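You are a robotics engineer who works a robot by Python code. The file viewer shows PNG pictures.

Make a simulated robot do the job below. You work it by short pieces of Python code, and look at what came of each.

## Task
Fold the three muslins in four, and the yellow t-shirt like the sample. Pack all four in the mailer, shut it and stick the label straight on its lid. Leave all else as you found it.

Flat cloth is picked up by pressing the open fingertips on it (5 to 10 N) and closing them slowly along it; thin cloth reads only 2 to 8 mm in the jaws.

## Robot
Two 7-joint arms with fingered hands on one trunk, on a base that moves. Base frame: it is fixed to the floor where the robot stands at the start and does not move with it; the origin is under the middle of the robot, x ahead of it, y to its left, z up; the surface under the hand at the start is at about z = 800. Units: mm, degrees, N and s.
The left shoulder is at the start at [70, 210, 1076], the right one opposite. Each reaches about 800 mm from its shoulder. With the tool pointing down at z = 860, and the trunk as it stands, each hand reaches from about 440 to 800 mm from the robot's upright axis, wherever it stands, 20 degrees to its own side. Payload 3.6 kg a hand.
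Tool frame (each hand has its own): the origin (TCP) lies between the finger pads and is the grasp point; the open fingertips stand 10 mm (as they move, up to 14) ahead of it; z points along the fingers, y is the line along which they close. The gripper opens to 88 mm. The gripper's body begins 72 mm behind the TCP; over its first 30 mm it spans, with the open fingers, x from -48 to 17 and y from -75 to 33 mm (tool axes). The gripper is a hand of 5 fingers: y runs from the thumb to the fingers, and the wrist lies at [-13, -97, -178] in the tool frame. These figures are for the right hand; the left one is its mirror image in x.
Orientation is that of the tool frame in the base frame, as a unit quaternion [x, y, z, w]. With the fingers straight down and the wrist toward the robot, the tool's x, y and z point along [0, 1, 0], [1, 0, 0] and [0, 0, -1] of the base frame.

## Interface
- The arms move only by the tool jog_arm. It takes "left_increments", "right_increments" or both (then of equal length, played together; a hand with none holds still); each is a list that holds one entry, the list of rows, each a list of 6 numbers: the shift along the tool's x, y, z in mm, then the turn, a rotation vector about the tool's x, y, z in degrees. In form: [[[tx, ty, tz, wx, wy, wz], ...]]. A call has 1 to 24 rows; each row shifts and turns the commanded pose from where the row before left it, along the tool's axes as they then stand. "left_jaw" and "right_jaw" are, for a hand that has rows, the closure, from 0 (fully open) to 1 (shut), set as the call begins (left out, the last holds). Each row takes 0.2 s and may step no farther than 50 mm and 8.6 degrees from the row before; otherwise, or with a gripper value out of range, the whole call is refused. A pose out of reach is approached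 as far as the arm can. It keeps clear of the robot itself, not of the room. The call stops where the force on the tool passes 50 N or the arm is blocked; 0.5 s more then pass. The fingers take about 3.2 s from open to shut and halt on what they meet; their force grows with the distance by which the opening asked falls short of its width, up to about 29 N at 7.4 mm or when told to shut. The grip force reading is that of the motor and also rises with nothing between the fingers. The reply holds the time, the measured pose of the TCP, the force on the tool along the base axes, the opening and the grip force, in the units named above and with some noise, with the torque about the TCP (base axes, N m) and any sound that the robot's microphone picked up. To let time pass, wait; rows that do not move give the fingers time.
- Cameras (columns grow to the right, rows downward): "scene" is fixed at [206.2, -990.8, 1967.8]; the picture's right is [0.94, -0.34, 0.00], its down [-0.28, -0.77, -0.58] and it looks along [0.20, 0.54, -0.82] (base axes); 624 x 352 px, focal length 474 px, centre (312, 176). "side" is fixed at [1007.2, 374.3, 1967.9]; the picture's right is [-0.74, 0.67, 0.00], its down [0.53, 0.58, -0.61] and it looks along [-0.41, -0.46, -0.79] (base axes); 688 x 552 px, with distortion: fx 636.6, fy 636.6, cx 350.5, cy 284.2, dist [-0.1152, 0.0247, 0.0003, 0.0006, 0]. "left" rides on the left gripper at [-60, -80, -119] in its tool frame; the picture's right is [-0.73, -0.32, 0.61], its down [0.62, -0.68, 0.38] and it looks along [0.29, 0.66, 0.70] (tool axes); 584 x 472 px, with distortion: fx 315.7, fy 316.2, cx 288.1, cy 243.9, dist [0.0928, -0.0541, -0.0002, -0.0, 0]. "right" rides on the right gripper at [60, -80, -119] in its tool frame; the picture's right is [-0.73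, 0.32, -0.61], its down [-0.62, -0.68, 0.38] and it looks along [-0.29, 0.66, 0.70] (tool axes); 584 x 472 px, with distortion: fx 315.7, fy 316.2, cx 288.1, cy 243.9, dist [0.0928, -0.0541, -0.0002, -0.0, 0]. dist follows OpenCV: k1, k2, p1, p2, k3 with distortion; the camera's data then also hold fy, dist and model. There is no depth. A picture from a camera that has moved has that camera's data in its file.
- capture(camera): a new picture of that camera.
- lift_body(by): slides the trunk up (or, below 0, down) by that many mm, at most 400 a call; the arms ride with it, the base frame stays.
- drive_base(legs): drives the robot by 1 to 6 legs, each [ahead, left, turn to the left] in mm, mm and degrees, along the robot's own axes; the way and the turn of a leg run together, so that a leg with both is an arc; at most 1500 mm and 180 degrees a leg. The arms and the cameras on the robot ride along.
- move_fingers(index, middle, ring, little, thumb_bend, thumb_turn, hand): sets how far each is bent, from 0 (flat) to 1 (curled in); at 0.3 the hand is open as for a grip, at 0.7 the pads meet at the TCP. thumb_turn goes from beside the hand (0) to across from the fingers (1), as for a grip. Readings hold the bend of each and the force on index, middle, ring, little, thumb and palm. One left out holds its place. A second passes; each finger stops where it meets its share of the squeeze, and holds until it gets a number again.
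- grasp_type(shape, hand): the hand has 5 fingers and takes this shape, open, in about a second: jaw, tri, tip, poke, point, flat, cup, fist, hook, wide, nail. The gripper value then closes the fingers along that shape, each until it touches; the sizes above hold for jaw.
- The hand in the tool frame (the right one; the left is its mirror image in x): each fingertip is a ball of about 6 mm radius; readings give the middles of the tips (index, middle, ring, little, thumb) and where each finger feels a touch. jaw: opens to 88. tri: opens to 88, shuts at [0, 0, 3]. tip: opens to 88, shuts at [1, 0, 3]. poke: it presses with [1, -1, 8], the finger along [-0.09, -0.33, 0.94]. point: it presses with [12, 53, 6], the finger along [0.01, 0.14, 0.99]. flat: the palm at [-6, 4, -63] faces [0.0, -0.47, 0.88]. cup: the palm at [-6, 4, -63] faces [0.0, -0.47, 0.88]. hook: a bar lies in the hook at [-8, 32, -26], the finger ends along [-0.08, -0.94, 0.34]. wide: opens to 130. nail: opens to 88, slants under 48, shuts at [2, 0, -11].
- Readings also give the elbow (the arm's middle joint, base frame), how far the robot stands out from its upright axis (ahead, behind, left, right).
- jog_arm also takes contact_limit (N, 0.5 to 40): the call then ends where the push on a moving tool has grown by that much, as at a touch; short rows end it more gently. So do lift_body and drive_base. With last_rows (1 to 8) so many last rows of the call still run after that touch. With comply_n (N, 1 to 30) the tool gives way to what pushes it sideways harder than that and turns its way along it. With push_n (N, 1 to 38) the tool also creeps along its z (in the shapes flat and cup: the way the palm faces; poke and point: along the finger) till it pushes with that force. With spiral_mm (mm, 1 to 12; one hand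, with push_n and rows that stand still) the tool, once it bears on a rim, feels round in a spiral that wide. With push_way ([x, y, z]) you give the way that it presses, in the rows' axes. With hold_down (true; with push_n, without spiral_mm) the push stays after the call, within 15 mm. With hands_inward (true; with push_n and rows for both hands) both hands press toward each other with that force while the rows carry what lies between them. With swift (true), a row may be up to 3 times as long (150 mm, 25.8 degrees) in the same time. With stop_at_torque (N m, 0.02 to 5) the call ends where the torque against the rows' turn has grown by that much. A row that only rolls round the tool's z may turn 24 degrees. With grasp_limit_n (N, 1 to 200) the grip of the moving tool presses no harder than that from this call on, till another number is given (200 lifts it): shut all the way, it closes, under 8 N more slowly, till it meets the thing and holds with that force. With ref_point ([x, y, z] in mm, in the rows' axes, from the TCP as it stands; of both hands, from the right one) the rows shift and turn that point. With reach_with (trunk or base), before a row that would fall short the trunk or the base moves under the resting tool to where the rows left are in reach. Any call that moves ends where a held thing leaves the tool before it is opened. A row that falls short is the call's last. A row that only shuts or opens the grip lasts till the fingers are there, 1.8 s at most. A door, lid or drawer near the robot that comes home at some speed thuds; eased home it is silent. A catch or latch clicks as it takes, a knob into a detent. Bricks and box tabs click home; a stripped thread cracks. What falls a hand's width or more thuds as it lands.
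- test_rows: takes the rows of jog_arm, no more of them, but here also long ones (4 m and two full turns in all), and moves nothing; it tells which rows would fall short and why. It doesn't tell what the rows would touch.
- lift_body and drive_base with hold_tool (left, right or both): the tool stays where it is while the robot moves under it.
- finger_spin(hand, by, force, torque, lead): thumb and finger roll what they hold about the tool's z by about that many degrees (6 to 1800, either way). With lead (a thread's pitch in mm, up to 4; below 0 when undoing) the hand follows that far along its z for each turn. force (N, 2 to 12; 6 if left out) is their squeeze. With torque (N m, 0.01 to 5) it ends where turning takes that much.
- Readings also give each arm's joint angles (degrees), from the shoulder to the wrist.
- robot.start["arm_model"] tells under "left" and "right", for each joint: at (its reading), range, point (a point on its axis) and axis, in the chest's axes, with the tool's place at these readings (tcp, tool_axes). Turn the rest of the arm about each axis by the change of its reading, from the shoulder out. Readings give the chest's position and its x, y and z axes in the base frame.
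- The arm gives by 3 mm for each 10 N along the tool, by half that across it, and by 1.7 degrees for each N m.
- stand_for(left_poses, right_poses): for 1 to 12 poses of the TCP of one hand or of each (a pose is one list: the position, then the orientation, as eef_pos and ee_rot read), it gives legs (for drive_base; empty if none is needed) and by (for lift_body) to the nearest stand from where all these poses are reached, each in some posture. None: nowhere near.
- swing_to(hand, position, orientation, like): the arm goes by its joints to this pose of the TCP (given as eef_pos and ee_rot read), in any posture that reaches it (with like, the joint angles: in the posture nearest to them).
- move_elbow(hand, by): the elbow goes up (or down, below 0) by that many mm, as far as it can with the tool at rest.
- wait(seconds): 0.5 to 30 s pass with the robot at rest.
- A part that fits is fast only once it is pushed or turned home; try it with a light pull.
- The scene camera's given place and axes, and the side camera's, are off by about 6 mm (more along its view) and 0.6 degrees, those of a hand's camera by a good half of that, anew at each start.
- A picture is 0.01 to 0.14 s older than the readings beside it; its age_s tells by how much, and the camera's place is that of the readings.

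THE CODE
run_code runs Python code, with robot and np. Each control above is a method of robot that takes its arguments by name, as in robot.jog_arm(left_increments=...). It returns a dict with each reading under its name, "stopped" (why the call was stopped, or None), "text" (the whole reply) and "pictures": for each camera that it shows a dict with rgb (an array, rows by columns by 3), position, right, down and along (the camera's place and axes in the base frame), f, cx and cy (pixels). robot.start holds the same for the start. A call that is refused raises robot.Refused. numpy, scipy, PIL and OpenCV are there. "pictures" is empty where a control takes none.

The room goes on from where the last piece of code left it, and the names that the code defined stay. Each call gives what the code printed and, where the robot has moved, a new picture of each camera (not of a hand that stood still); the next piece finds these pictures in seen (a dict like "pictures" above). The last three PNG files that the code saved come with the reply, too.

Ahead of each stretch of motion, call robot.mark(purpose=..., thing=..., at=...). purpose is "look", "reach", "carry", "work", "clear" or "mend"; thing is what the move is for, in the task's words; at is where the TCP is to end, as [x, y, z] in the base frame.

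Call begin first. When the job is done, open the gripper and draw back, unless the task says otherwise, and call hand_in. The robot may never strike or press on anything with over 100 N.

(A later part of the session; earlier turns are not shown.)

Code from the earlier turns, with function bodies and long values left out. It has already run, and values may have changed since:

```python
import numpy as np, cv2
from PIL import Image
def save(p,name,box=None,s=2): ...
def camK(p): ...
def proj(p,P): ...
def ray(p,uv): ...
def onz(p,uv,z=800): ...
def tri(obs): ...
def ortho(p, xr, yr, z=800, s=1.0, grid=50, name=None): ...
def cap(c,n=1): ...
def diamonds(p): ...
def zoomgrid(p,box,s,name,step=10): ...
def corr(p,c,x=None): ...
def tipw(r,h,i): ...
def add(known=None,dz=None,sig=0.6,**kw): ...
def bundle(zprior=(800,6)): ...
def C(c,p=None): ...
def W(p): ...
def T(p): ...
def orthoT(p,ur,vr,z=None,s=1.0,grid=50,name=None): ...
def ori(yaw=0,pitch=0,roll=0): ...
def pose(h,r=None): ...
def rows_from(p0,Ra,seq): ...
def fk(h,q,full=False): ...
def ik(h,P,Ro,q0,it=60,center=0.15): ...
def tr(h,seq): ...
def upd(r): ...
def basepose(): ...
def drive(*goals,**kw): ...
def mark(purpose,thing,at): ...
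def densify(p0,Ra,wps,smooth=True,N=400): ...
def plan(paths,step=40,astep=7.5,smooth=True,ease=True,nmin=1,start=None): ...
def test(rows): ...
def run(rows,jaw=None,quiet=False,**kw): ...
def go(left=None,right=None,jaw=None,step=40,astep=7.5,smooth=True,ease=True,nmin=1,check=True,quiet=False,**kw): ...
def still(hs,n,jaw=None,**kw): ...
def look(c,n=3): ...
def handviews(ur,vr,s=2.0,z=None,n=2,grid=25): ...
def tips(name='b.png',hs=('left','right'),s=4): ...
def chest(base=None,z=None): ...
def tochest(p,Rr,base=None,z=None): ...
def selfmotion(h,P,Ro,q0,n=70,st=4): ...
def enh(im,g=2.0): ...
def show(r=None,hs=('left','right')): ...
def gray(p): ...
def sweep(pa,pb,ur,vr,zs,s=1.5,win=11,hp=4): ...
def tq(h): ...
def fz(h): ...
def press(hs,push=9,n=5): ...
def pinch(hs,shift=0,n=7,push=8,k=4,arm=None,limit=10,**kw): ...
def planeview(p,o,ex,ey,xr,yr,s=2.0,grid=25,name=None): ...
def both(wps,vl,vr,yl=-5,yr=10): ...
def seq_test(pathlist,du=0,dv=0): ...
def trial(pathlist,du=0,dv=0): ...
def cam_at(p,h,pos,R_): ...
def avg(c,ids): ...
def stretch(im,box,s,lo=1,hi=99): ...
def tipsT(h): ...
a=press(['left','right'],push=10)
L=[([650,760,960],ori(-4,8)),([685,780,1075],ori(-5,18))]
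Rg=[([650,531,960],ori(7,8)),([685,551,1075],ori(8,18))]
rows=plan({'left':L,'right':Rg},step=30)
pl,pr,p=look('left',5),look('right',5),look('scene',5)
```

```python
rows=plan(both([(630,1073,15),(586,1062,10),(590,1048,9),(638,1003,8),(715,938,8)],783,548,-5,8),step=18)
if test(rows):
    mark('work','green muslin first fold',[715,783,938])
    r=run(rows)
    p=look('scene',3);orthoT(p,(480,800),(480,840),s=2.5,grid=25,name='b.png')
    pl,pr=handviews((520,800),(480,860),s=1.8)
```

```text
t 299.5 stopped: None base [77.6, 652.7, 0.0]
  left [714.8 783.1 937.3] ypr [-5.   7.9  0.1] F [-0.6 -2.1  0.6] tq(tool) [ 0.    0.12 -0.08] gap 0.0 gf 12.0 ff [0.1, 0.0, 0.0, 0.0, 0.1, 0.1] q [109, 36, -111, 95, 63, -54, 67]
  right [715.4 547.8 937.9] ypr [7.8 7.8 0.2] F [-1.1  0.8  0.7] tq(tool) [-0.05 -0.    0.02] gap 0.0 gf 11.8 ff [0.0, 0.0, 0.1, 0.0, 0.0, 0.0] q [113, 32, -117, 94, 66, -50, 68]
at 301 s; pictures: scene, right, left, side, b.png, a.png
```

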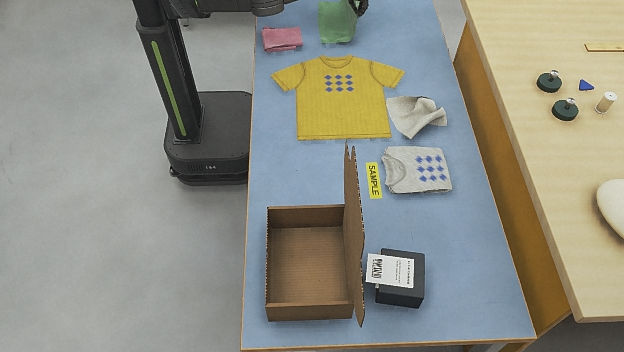

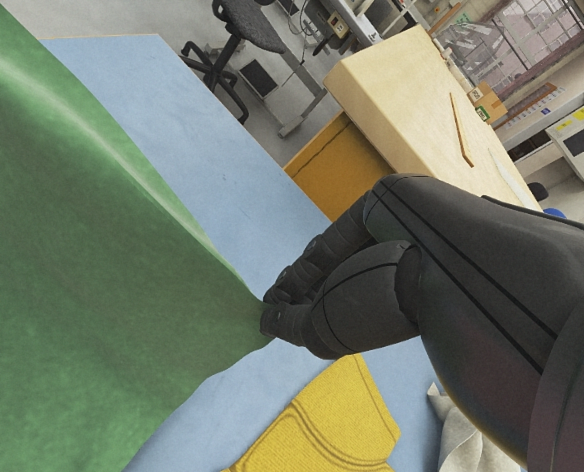

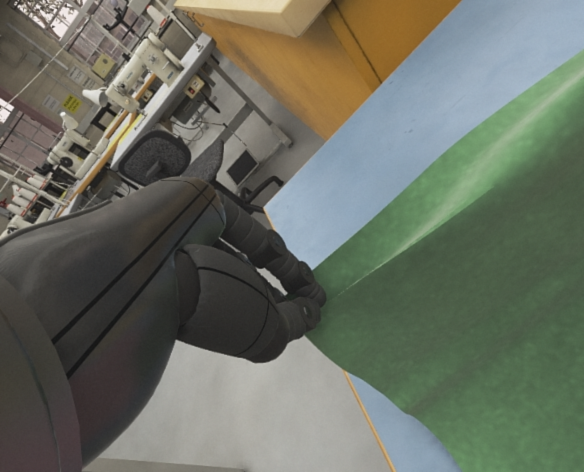

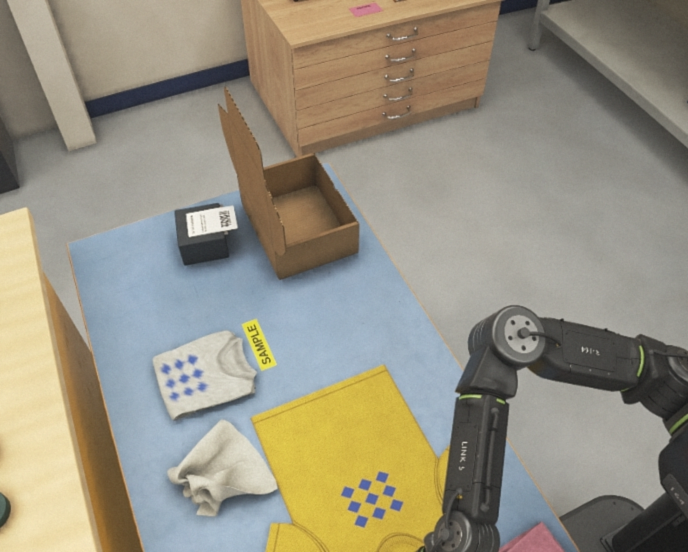

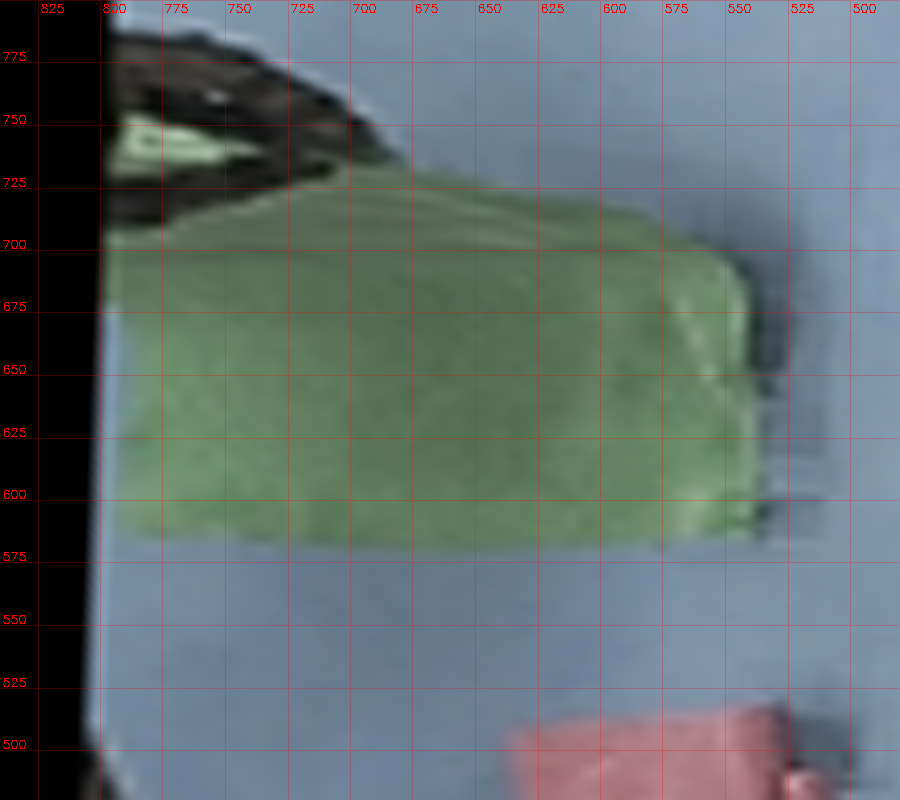

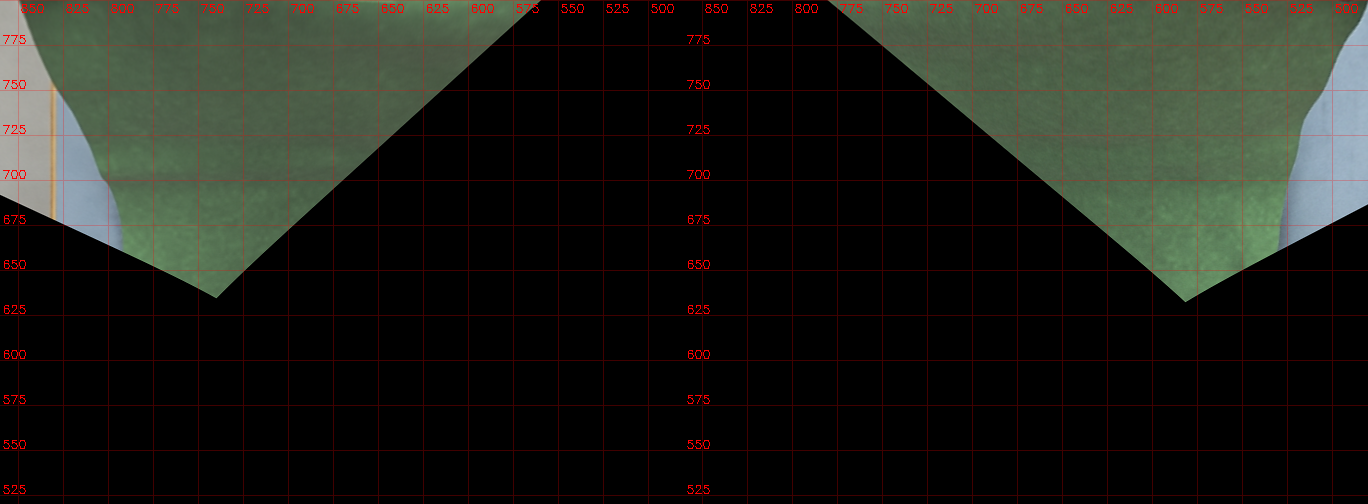

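```python
rows=plan(both([(706,922,7),(655,872,4),(606,832,0),(592,824,0)],782,549,-5,8),step=16)
if test(rows):
    mark('work','green muslin first fold',[592,782,824])
    r=run(rows)
    p=look('scene',3);save(p,'s.png',(260,0,400,70),8)
    pl,pr=handviews((520,760),(500,830),s=2.4)
    save(np.hstack([pl['rgb'],pr['rgb']]),'b.png',None,1.4)
```

```text
t 307.7 stopped: None base [77.6, 652.7, 0.0]
  left [592.2 782.7 823.7] ypr [-5.   0.3 -0.2] F [-0.5 -0.6  0.7] tq(tool) [0.01 0.01 0.02] gap 0.0 gf 12.0 ff [0.1, 0.0, 0.1, 0.0, 0.0, 0.0] q [101, 44, -118, 119, 47, -60, 87]
  right [592.2 548.8 823.5] ypr [8.  0.2 0. ] F [-0.9  1.   0. ] tq(tool) [-0.1  -0.03  0.01] gap 0.0 gf 12.3 ff [0.0, 0.0, 0.1, 0.1, 0.1, 0.0] q [105, 38, -122, 117, 49, -57, 89]
at 308 s; pictures: scene, right, left, side, s.png, a.png, b.png
```

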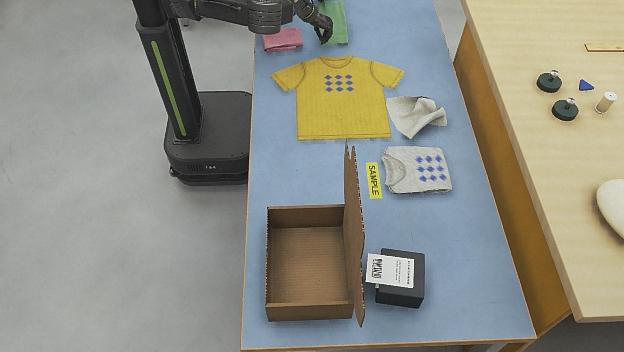

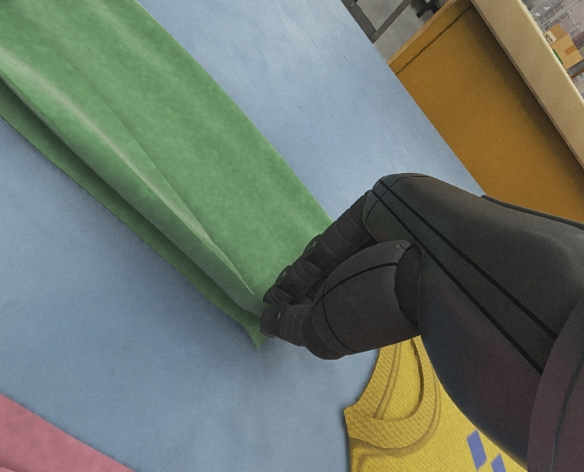

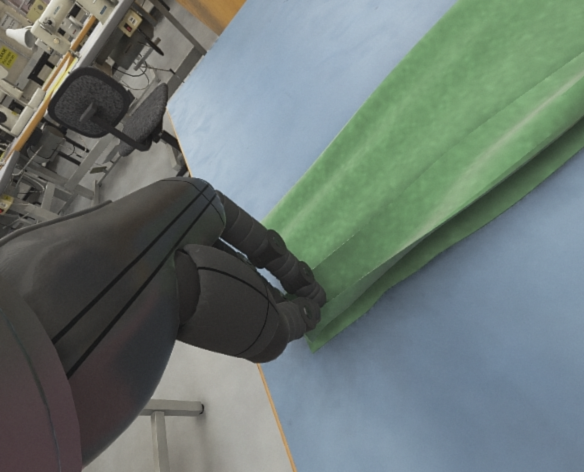

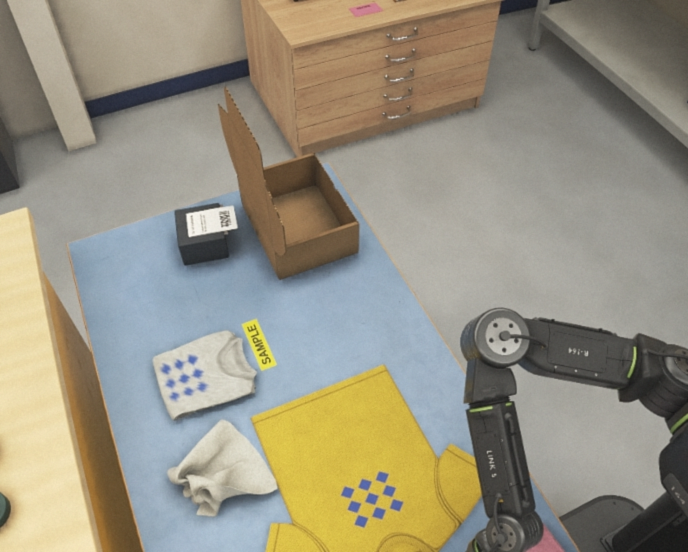

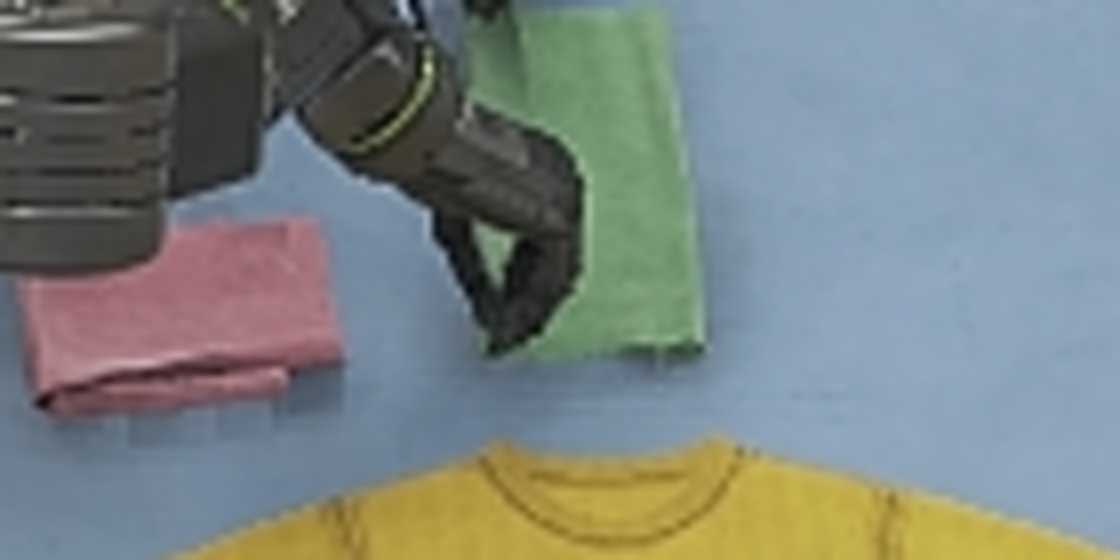

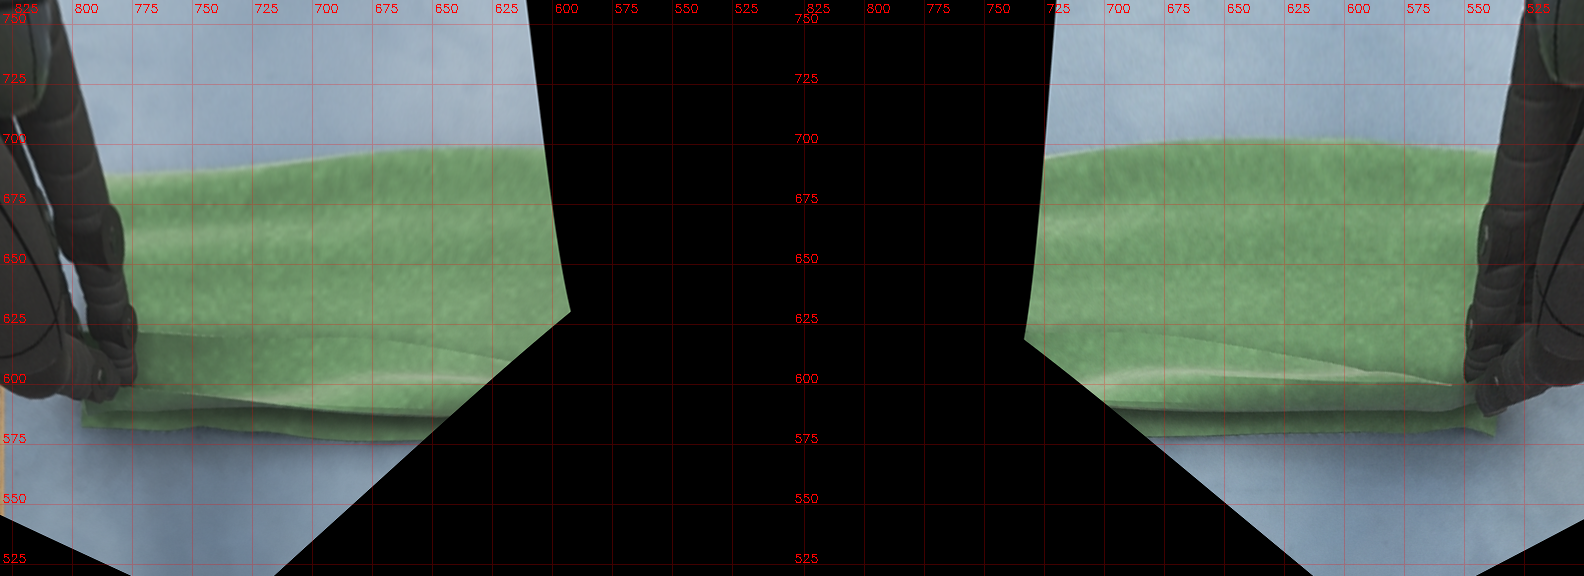

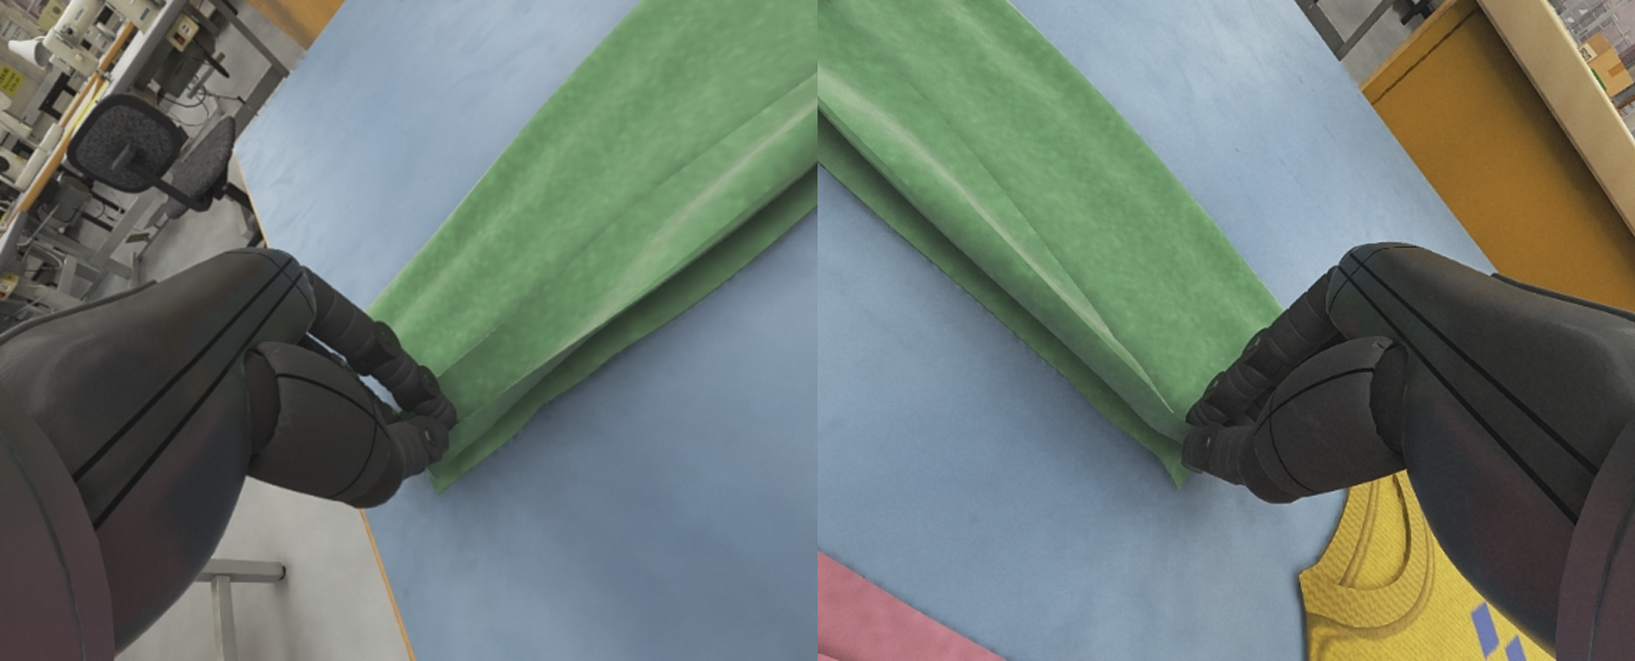

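```python
mark('clear','green muslin',[575,782,845])
r=run(plan(both([(584,823,0)],782,549,-5,8),nmin=2),quiet=True)
r=run(plan(both([(574,823,0),(566,824,0)],782,549,-5,8),nmin=5,ease=False),jaw=0.68,quiet=True)
r=run(plan(both([(566,850,0)],782,549,-5,8),step=15))
p=look('scene',3);save(p,'s.png',(260,0,400,70),8)
pl,pr=handviews((520,760),(500,830),s=2.4)
save(np.hstack([pl['rgb'],pr['rgb']]),'b.png',None,1.4)
```

```text
t 311.7 stopped: None base [77.6, 652.7, 0.0]
  left [565.4 782.3 850.2] ypr [-5.5 -0.3  0.2] F [-0.7 -0.1  0.1] tq(tool) [-0.07  0.02  0.02] gap 28.0 gf 0.0 ff [0.1, 0.1, 0.0, 0.1, 0.1, 0.0] q [106, 46, -117, 125, 51, -64, 87]
  right [566.2 549.6 850.1] ypr [8.  0.2 0. ] F [-0.6  1.1 -0.3] tq(tool) [-0.07 -0.14  0.09] gap 28.0 gf 0.1 ff [0.1, 0.0, 0.0, 0.0, 0.1, 0.0] q [110, 40, -121, 124, 52, -61, 90]
at 312 s; pictures: scene, right, left, side, s.png, a.png, b.png
```

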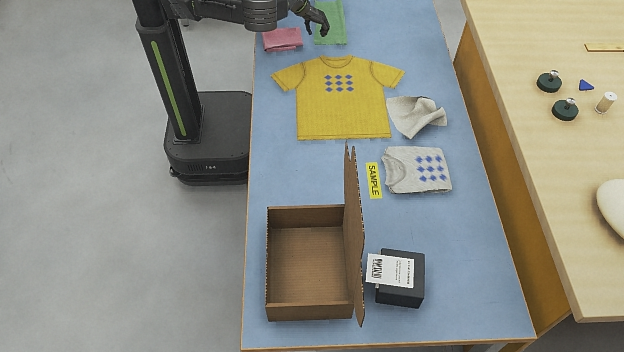

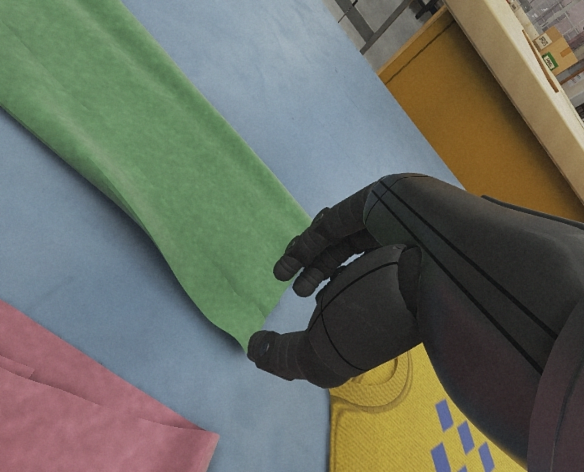

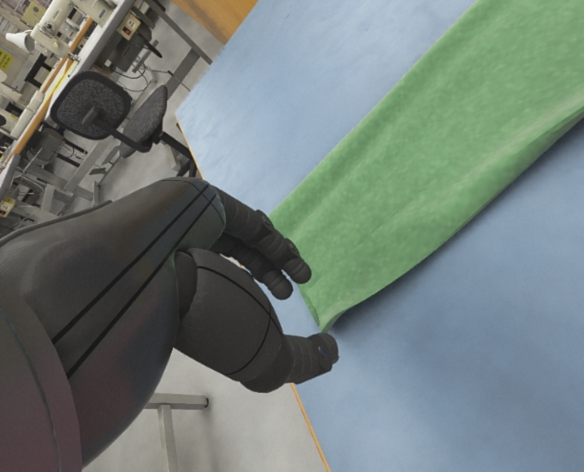

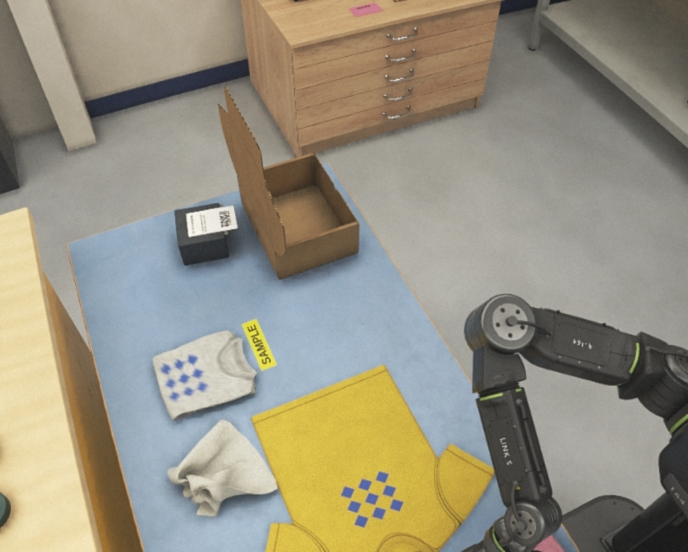

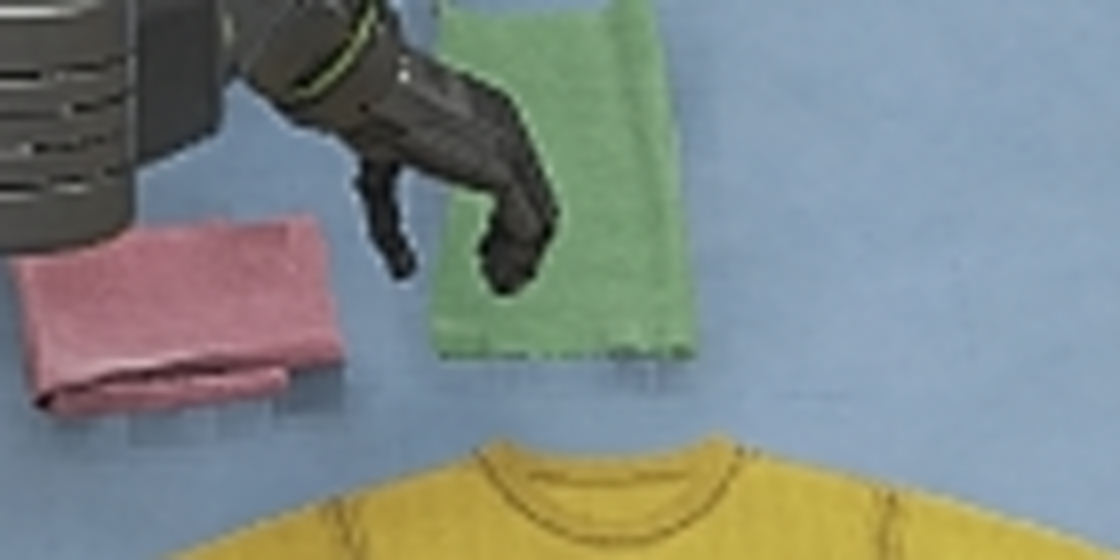

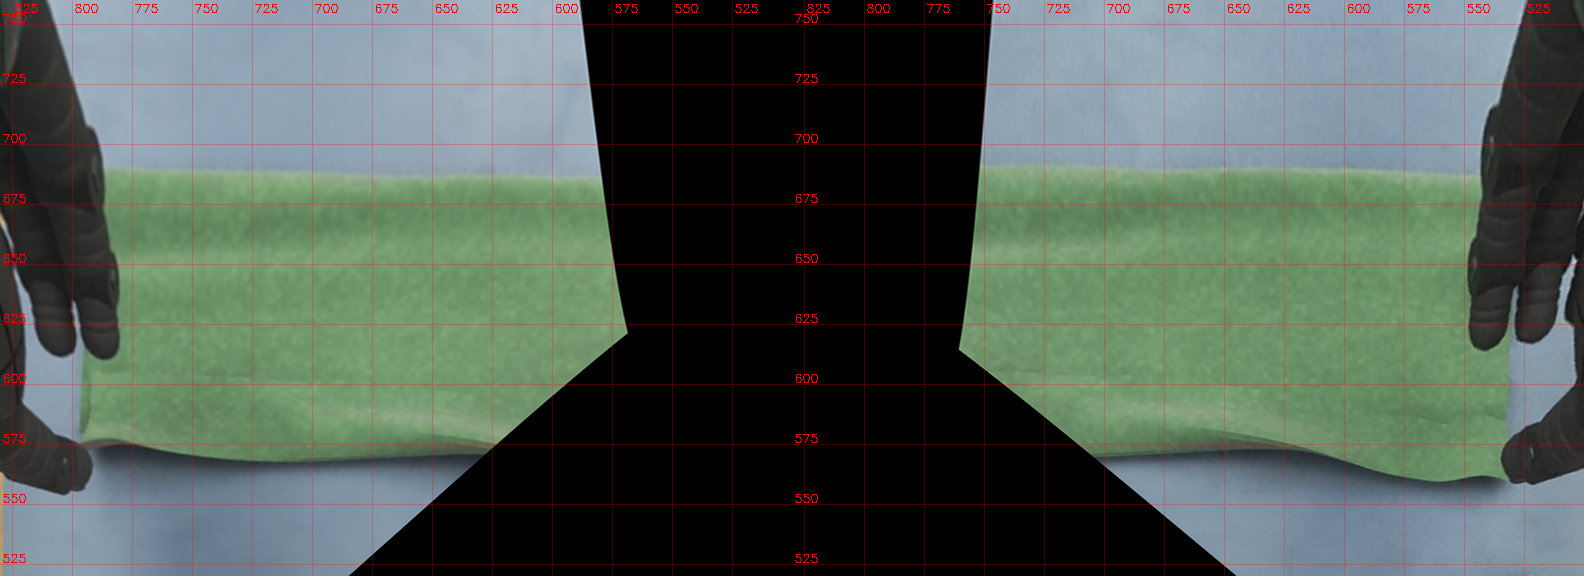

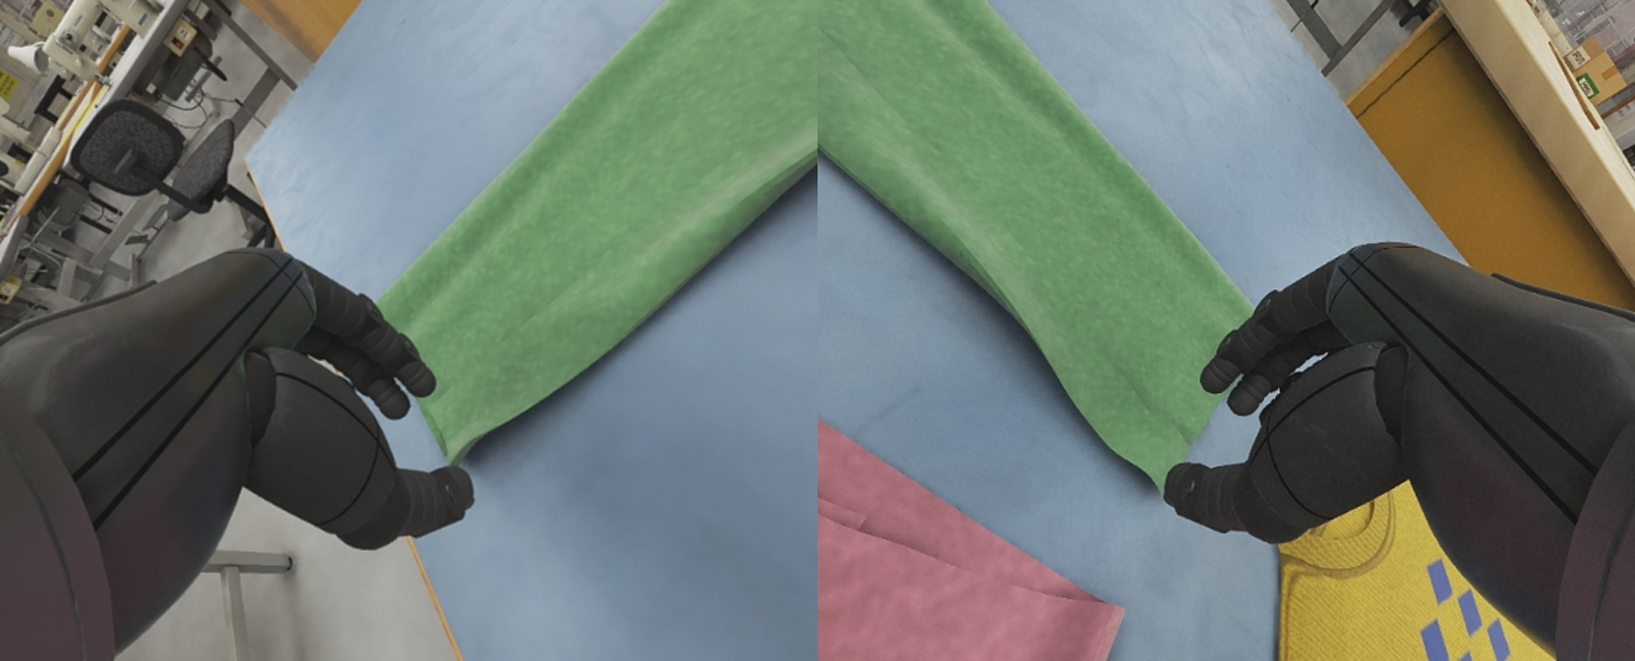

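```python
mark('mend','green muslin top edge',[579,777,812])
r=go(left=[([579,777,817],ori(-5,-3))],right=[([567,554,817],ori(6,-3))],jaw=0.73,step=14,quiet=True)
a=press(['left','right'],push=6)
tips('t.png')
```

```text
t 314.8 stopped: None base [77.6, 652.7, 0.0]
  left [579.8 776.8 812. ] ypr [-5.  -2.7  0. ] F [0.3 1.4 6.2] tq(tool) [-0.19 -0.03  0.  ] gap 23.4 gf 0.1 ff [0.0, 0.0, 0.1, 0.0, 0.0, 0.0] q [100, 42, -117, 119, 50, -61, 86]
  right [566.8 553.7 812.4] ypr [ 6.3 -3.1 -0.3] F [-0.9  0.   6.6] tq(tool) [-0.19 -0.17  0.06] gap 24.5 gf 0.1 ff [0.0, 0.0, 0.0, 0.0, 0.1, 0.0] q [104, 37, -122, 120, 50, -60, 92]
left push 5.7 arm toward fingers 26.4 half span 17.7
right push 6.5 arm toward fingers 11.8 half span 18.2
at 315 s; pictures: scene, right, left, side, t.png
```

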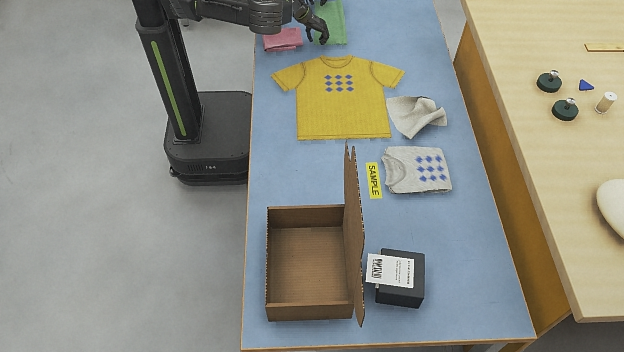

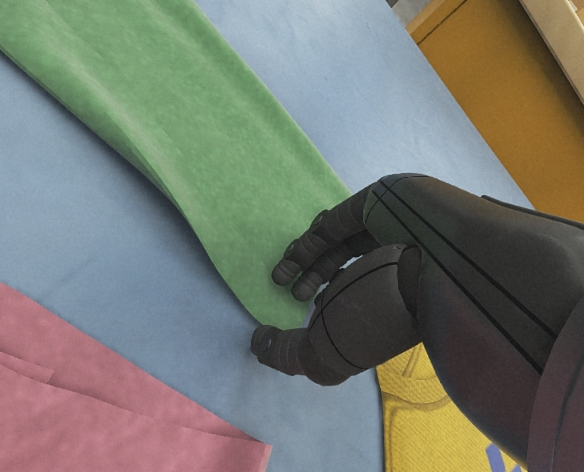

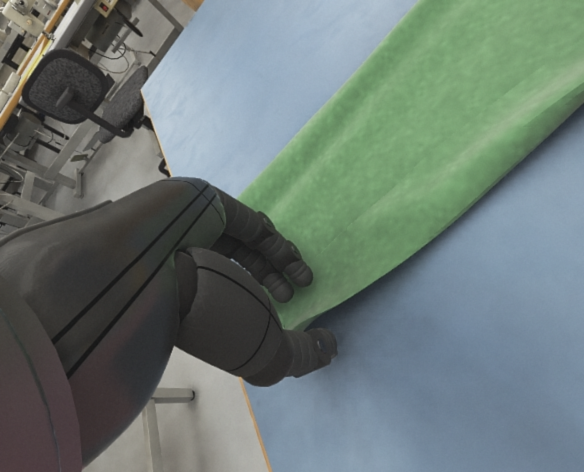

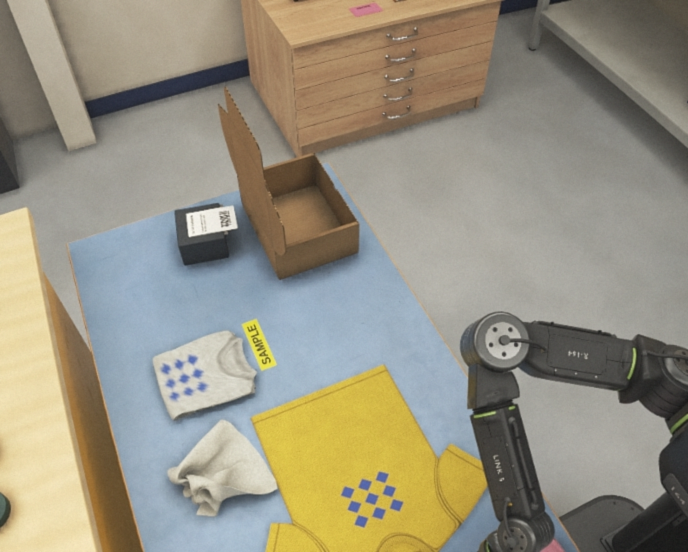

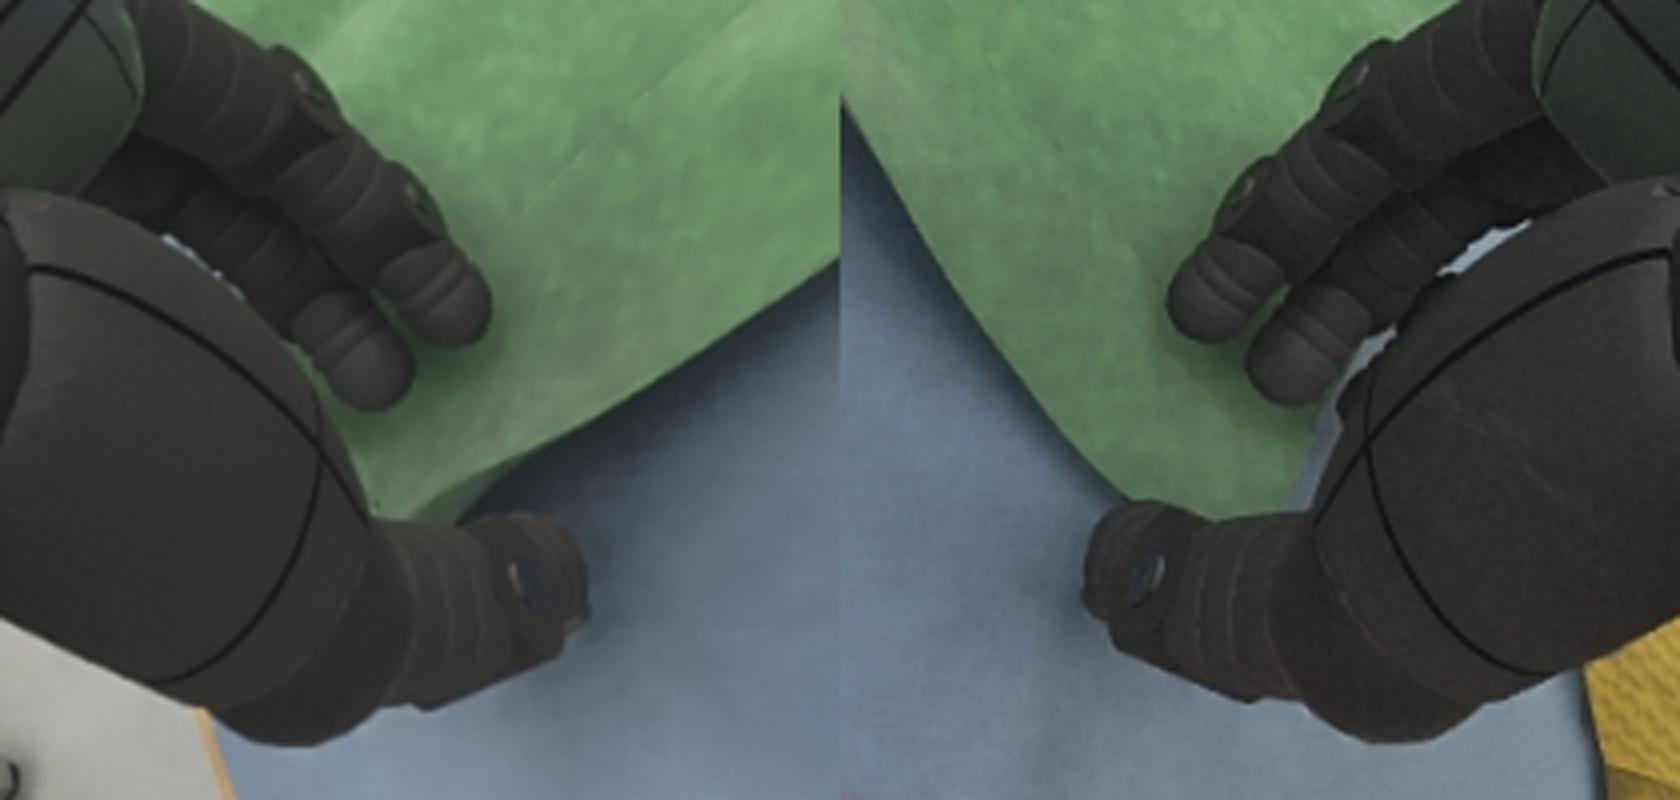

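```python
r=pinch(['left','right'],shift=9,push=5,n=8,limit=12)
tips('t.png')
r=go(left=[([590,777,824],ori(-5,-2)),([612,777,868],ori(-5,0))],right=[([578,554,824],ori(6,-2)),([604,554,868],ori(6,0))],step=14)
pl,pr=look('left',2),look('right',2)
save(np.hstack([pl['rgb'],pr['rgb']]),'b.png',None,1.4)
p=look('scene',3);save(p,'s.png',(260,0,400,70),8)
```

```text
t 316.7 stopped: None base [77.6, 652.7, 0.0]
  left [587.6 776.  812.9] ypr [-5.  -3.  -0.1] F [-1.   0.3  5.4] tq(tool) [ 0.02 -0.01  0.03] gap 0.0 gf 12.4 ff [0.1, 0.0, 0.1, 0.0, 0.0, 0.0] q [100, 42, -117, 117, 51, -60, 85]
  right [575.  554.1 811.3] ypr [ 6.3 -3.3 -0.2] F [ 0.3 -0.1  5.6] tq(tool) [-0.07 -0.16  0.06] gap 0.0 gf 11.2 ff [0.0, 0.0, 0.0, 0.0, 0.0, 0.0] q [104, 36, -121, 118, 52, -60, 90]
t 318.7 stopped: None base [77.6, 652.7, 0.0]
  left [612.2 777.1 866.8] ypr [-5.   0.2  0. ] F [-0.3  0.4 -0.3] tq(tool) [-0.04 -0.06  0.06] gap 0.0 gf 12.1 ff [0.1, 0.1, 0.0, 0.1, 0.0, 0.1] q [105, 42, -113, 115, 56, -62, 80]
  right [604.2 554.3 866.4] ypr [ 5.8 -0.2 -0.1] F [-1.1  0.9  0.5] tq(tool) [-0.08 -0.14  0.08] gap 0.0 gf 2.7 ff [0.0, 0.0, 0.0, 0.0, 0.1, 0.1] q [110, 37, -119, 116, 58, -60, 85]
at 319 s; pictures: scene, right, left, side, t.png, b.png, s.png
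```

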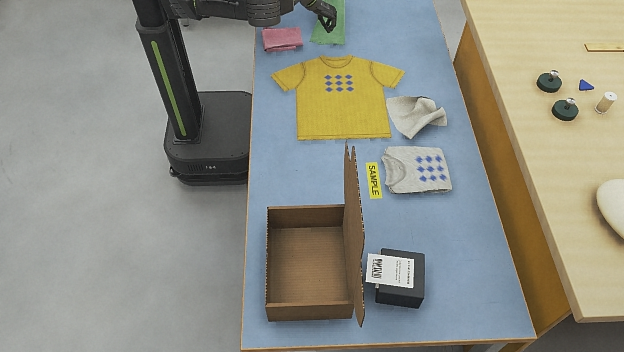

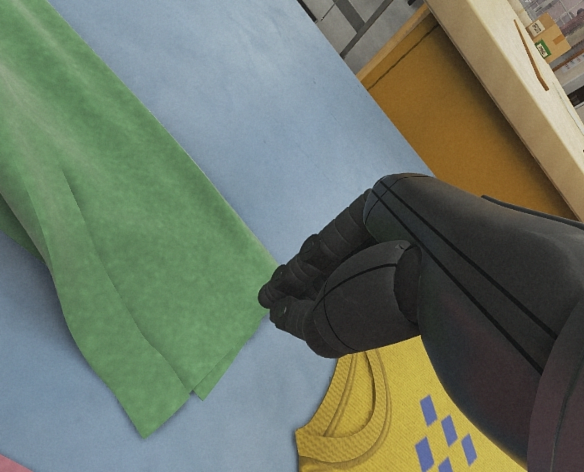

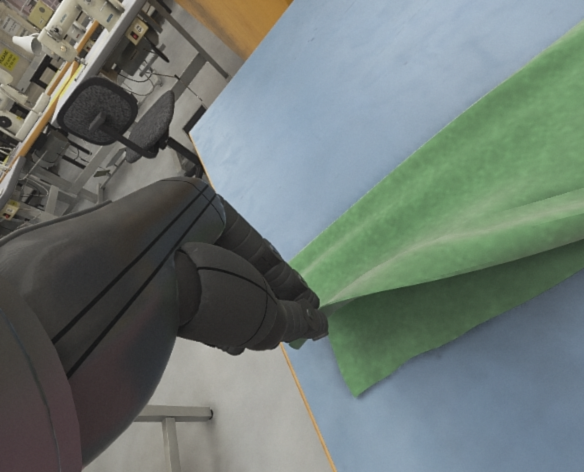

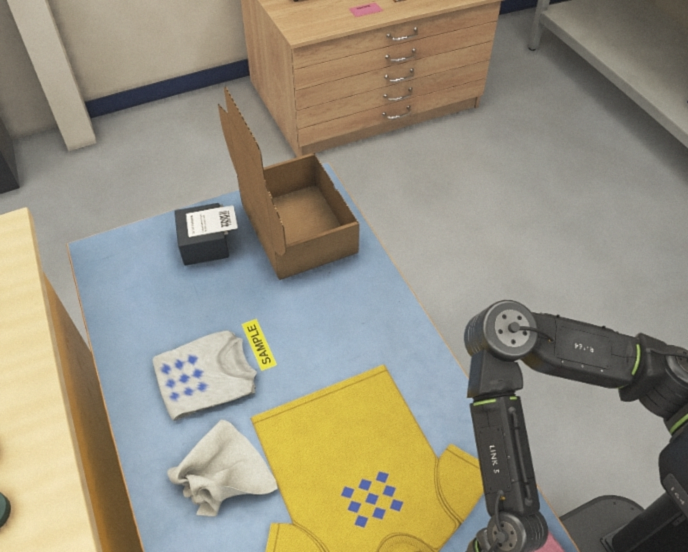

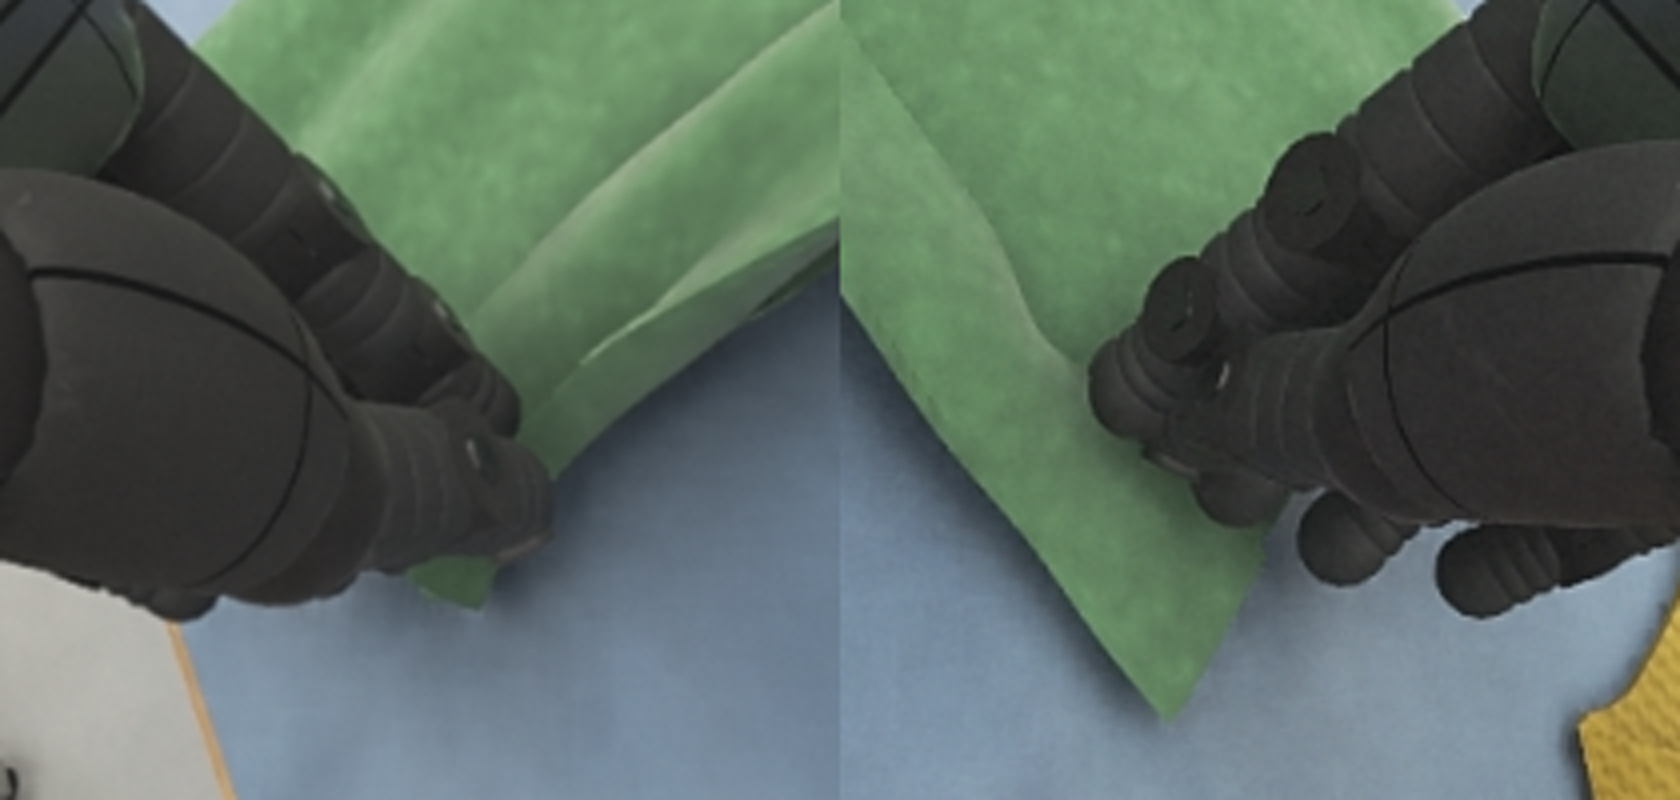

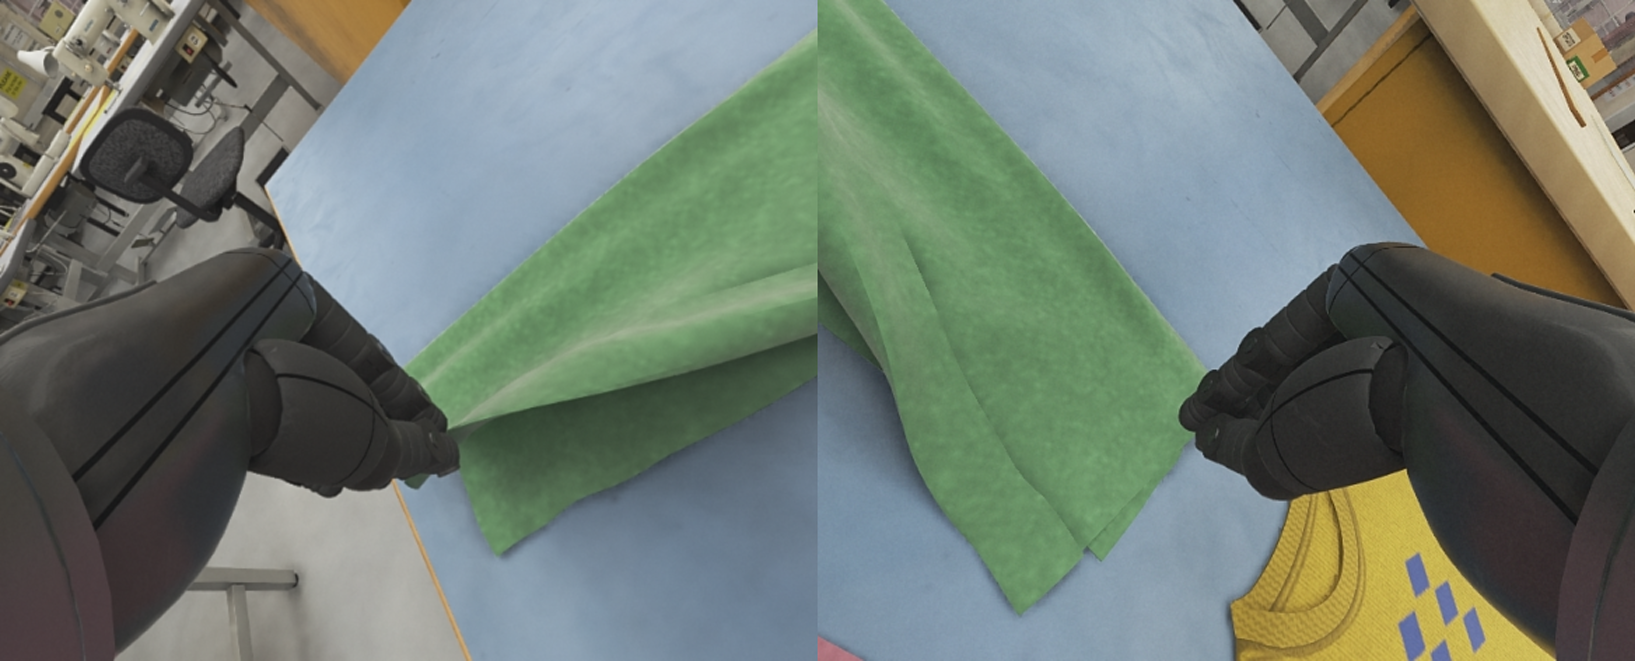

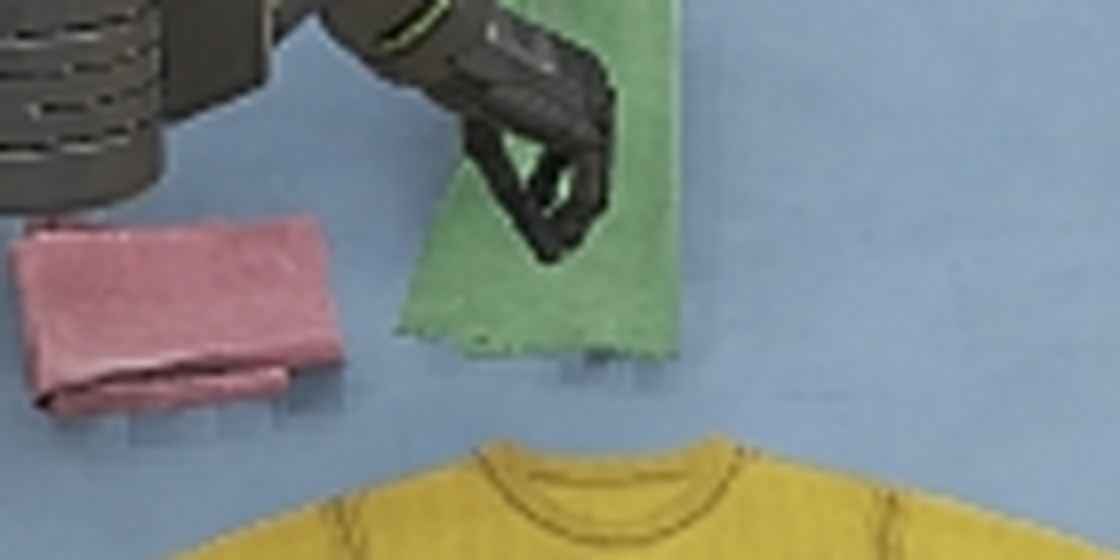

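```python
pl,pr=look('left',3),look('right',3)
a_=orthoT(pl,(520,720),(640,830),s=3.5,grid=25);b_=orthoT(pr,(520,720),(500,690),s=3.5,grid=25)
Image.fromarray(np.hstack([a_,b_])).save('a.png')
orthoT(p,(500,720),(500,720),s=3.5,grid=25,name='s.png')
print(T(onz(pr,[(143,438),(190,394),(203,399)],803)).round())
```

```text
[[541. 554. 803.]
 [567. 547. 803.]
 [569. 539. 803.]]
at 319 s; pictures: a.png, s.png
```

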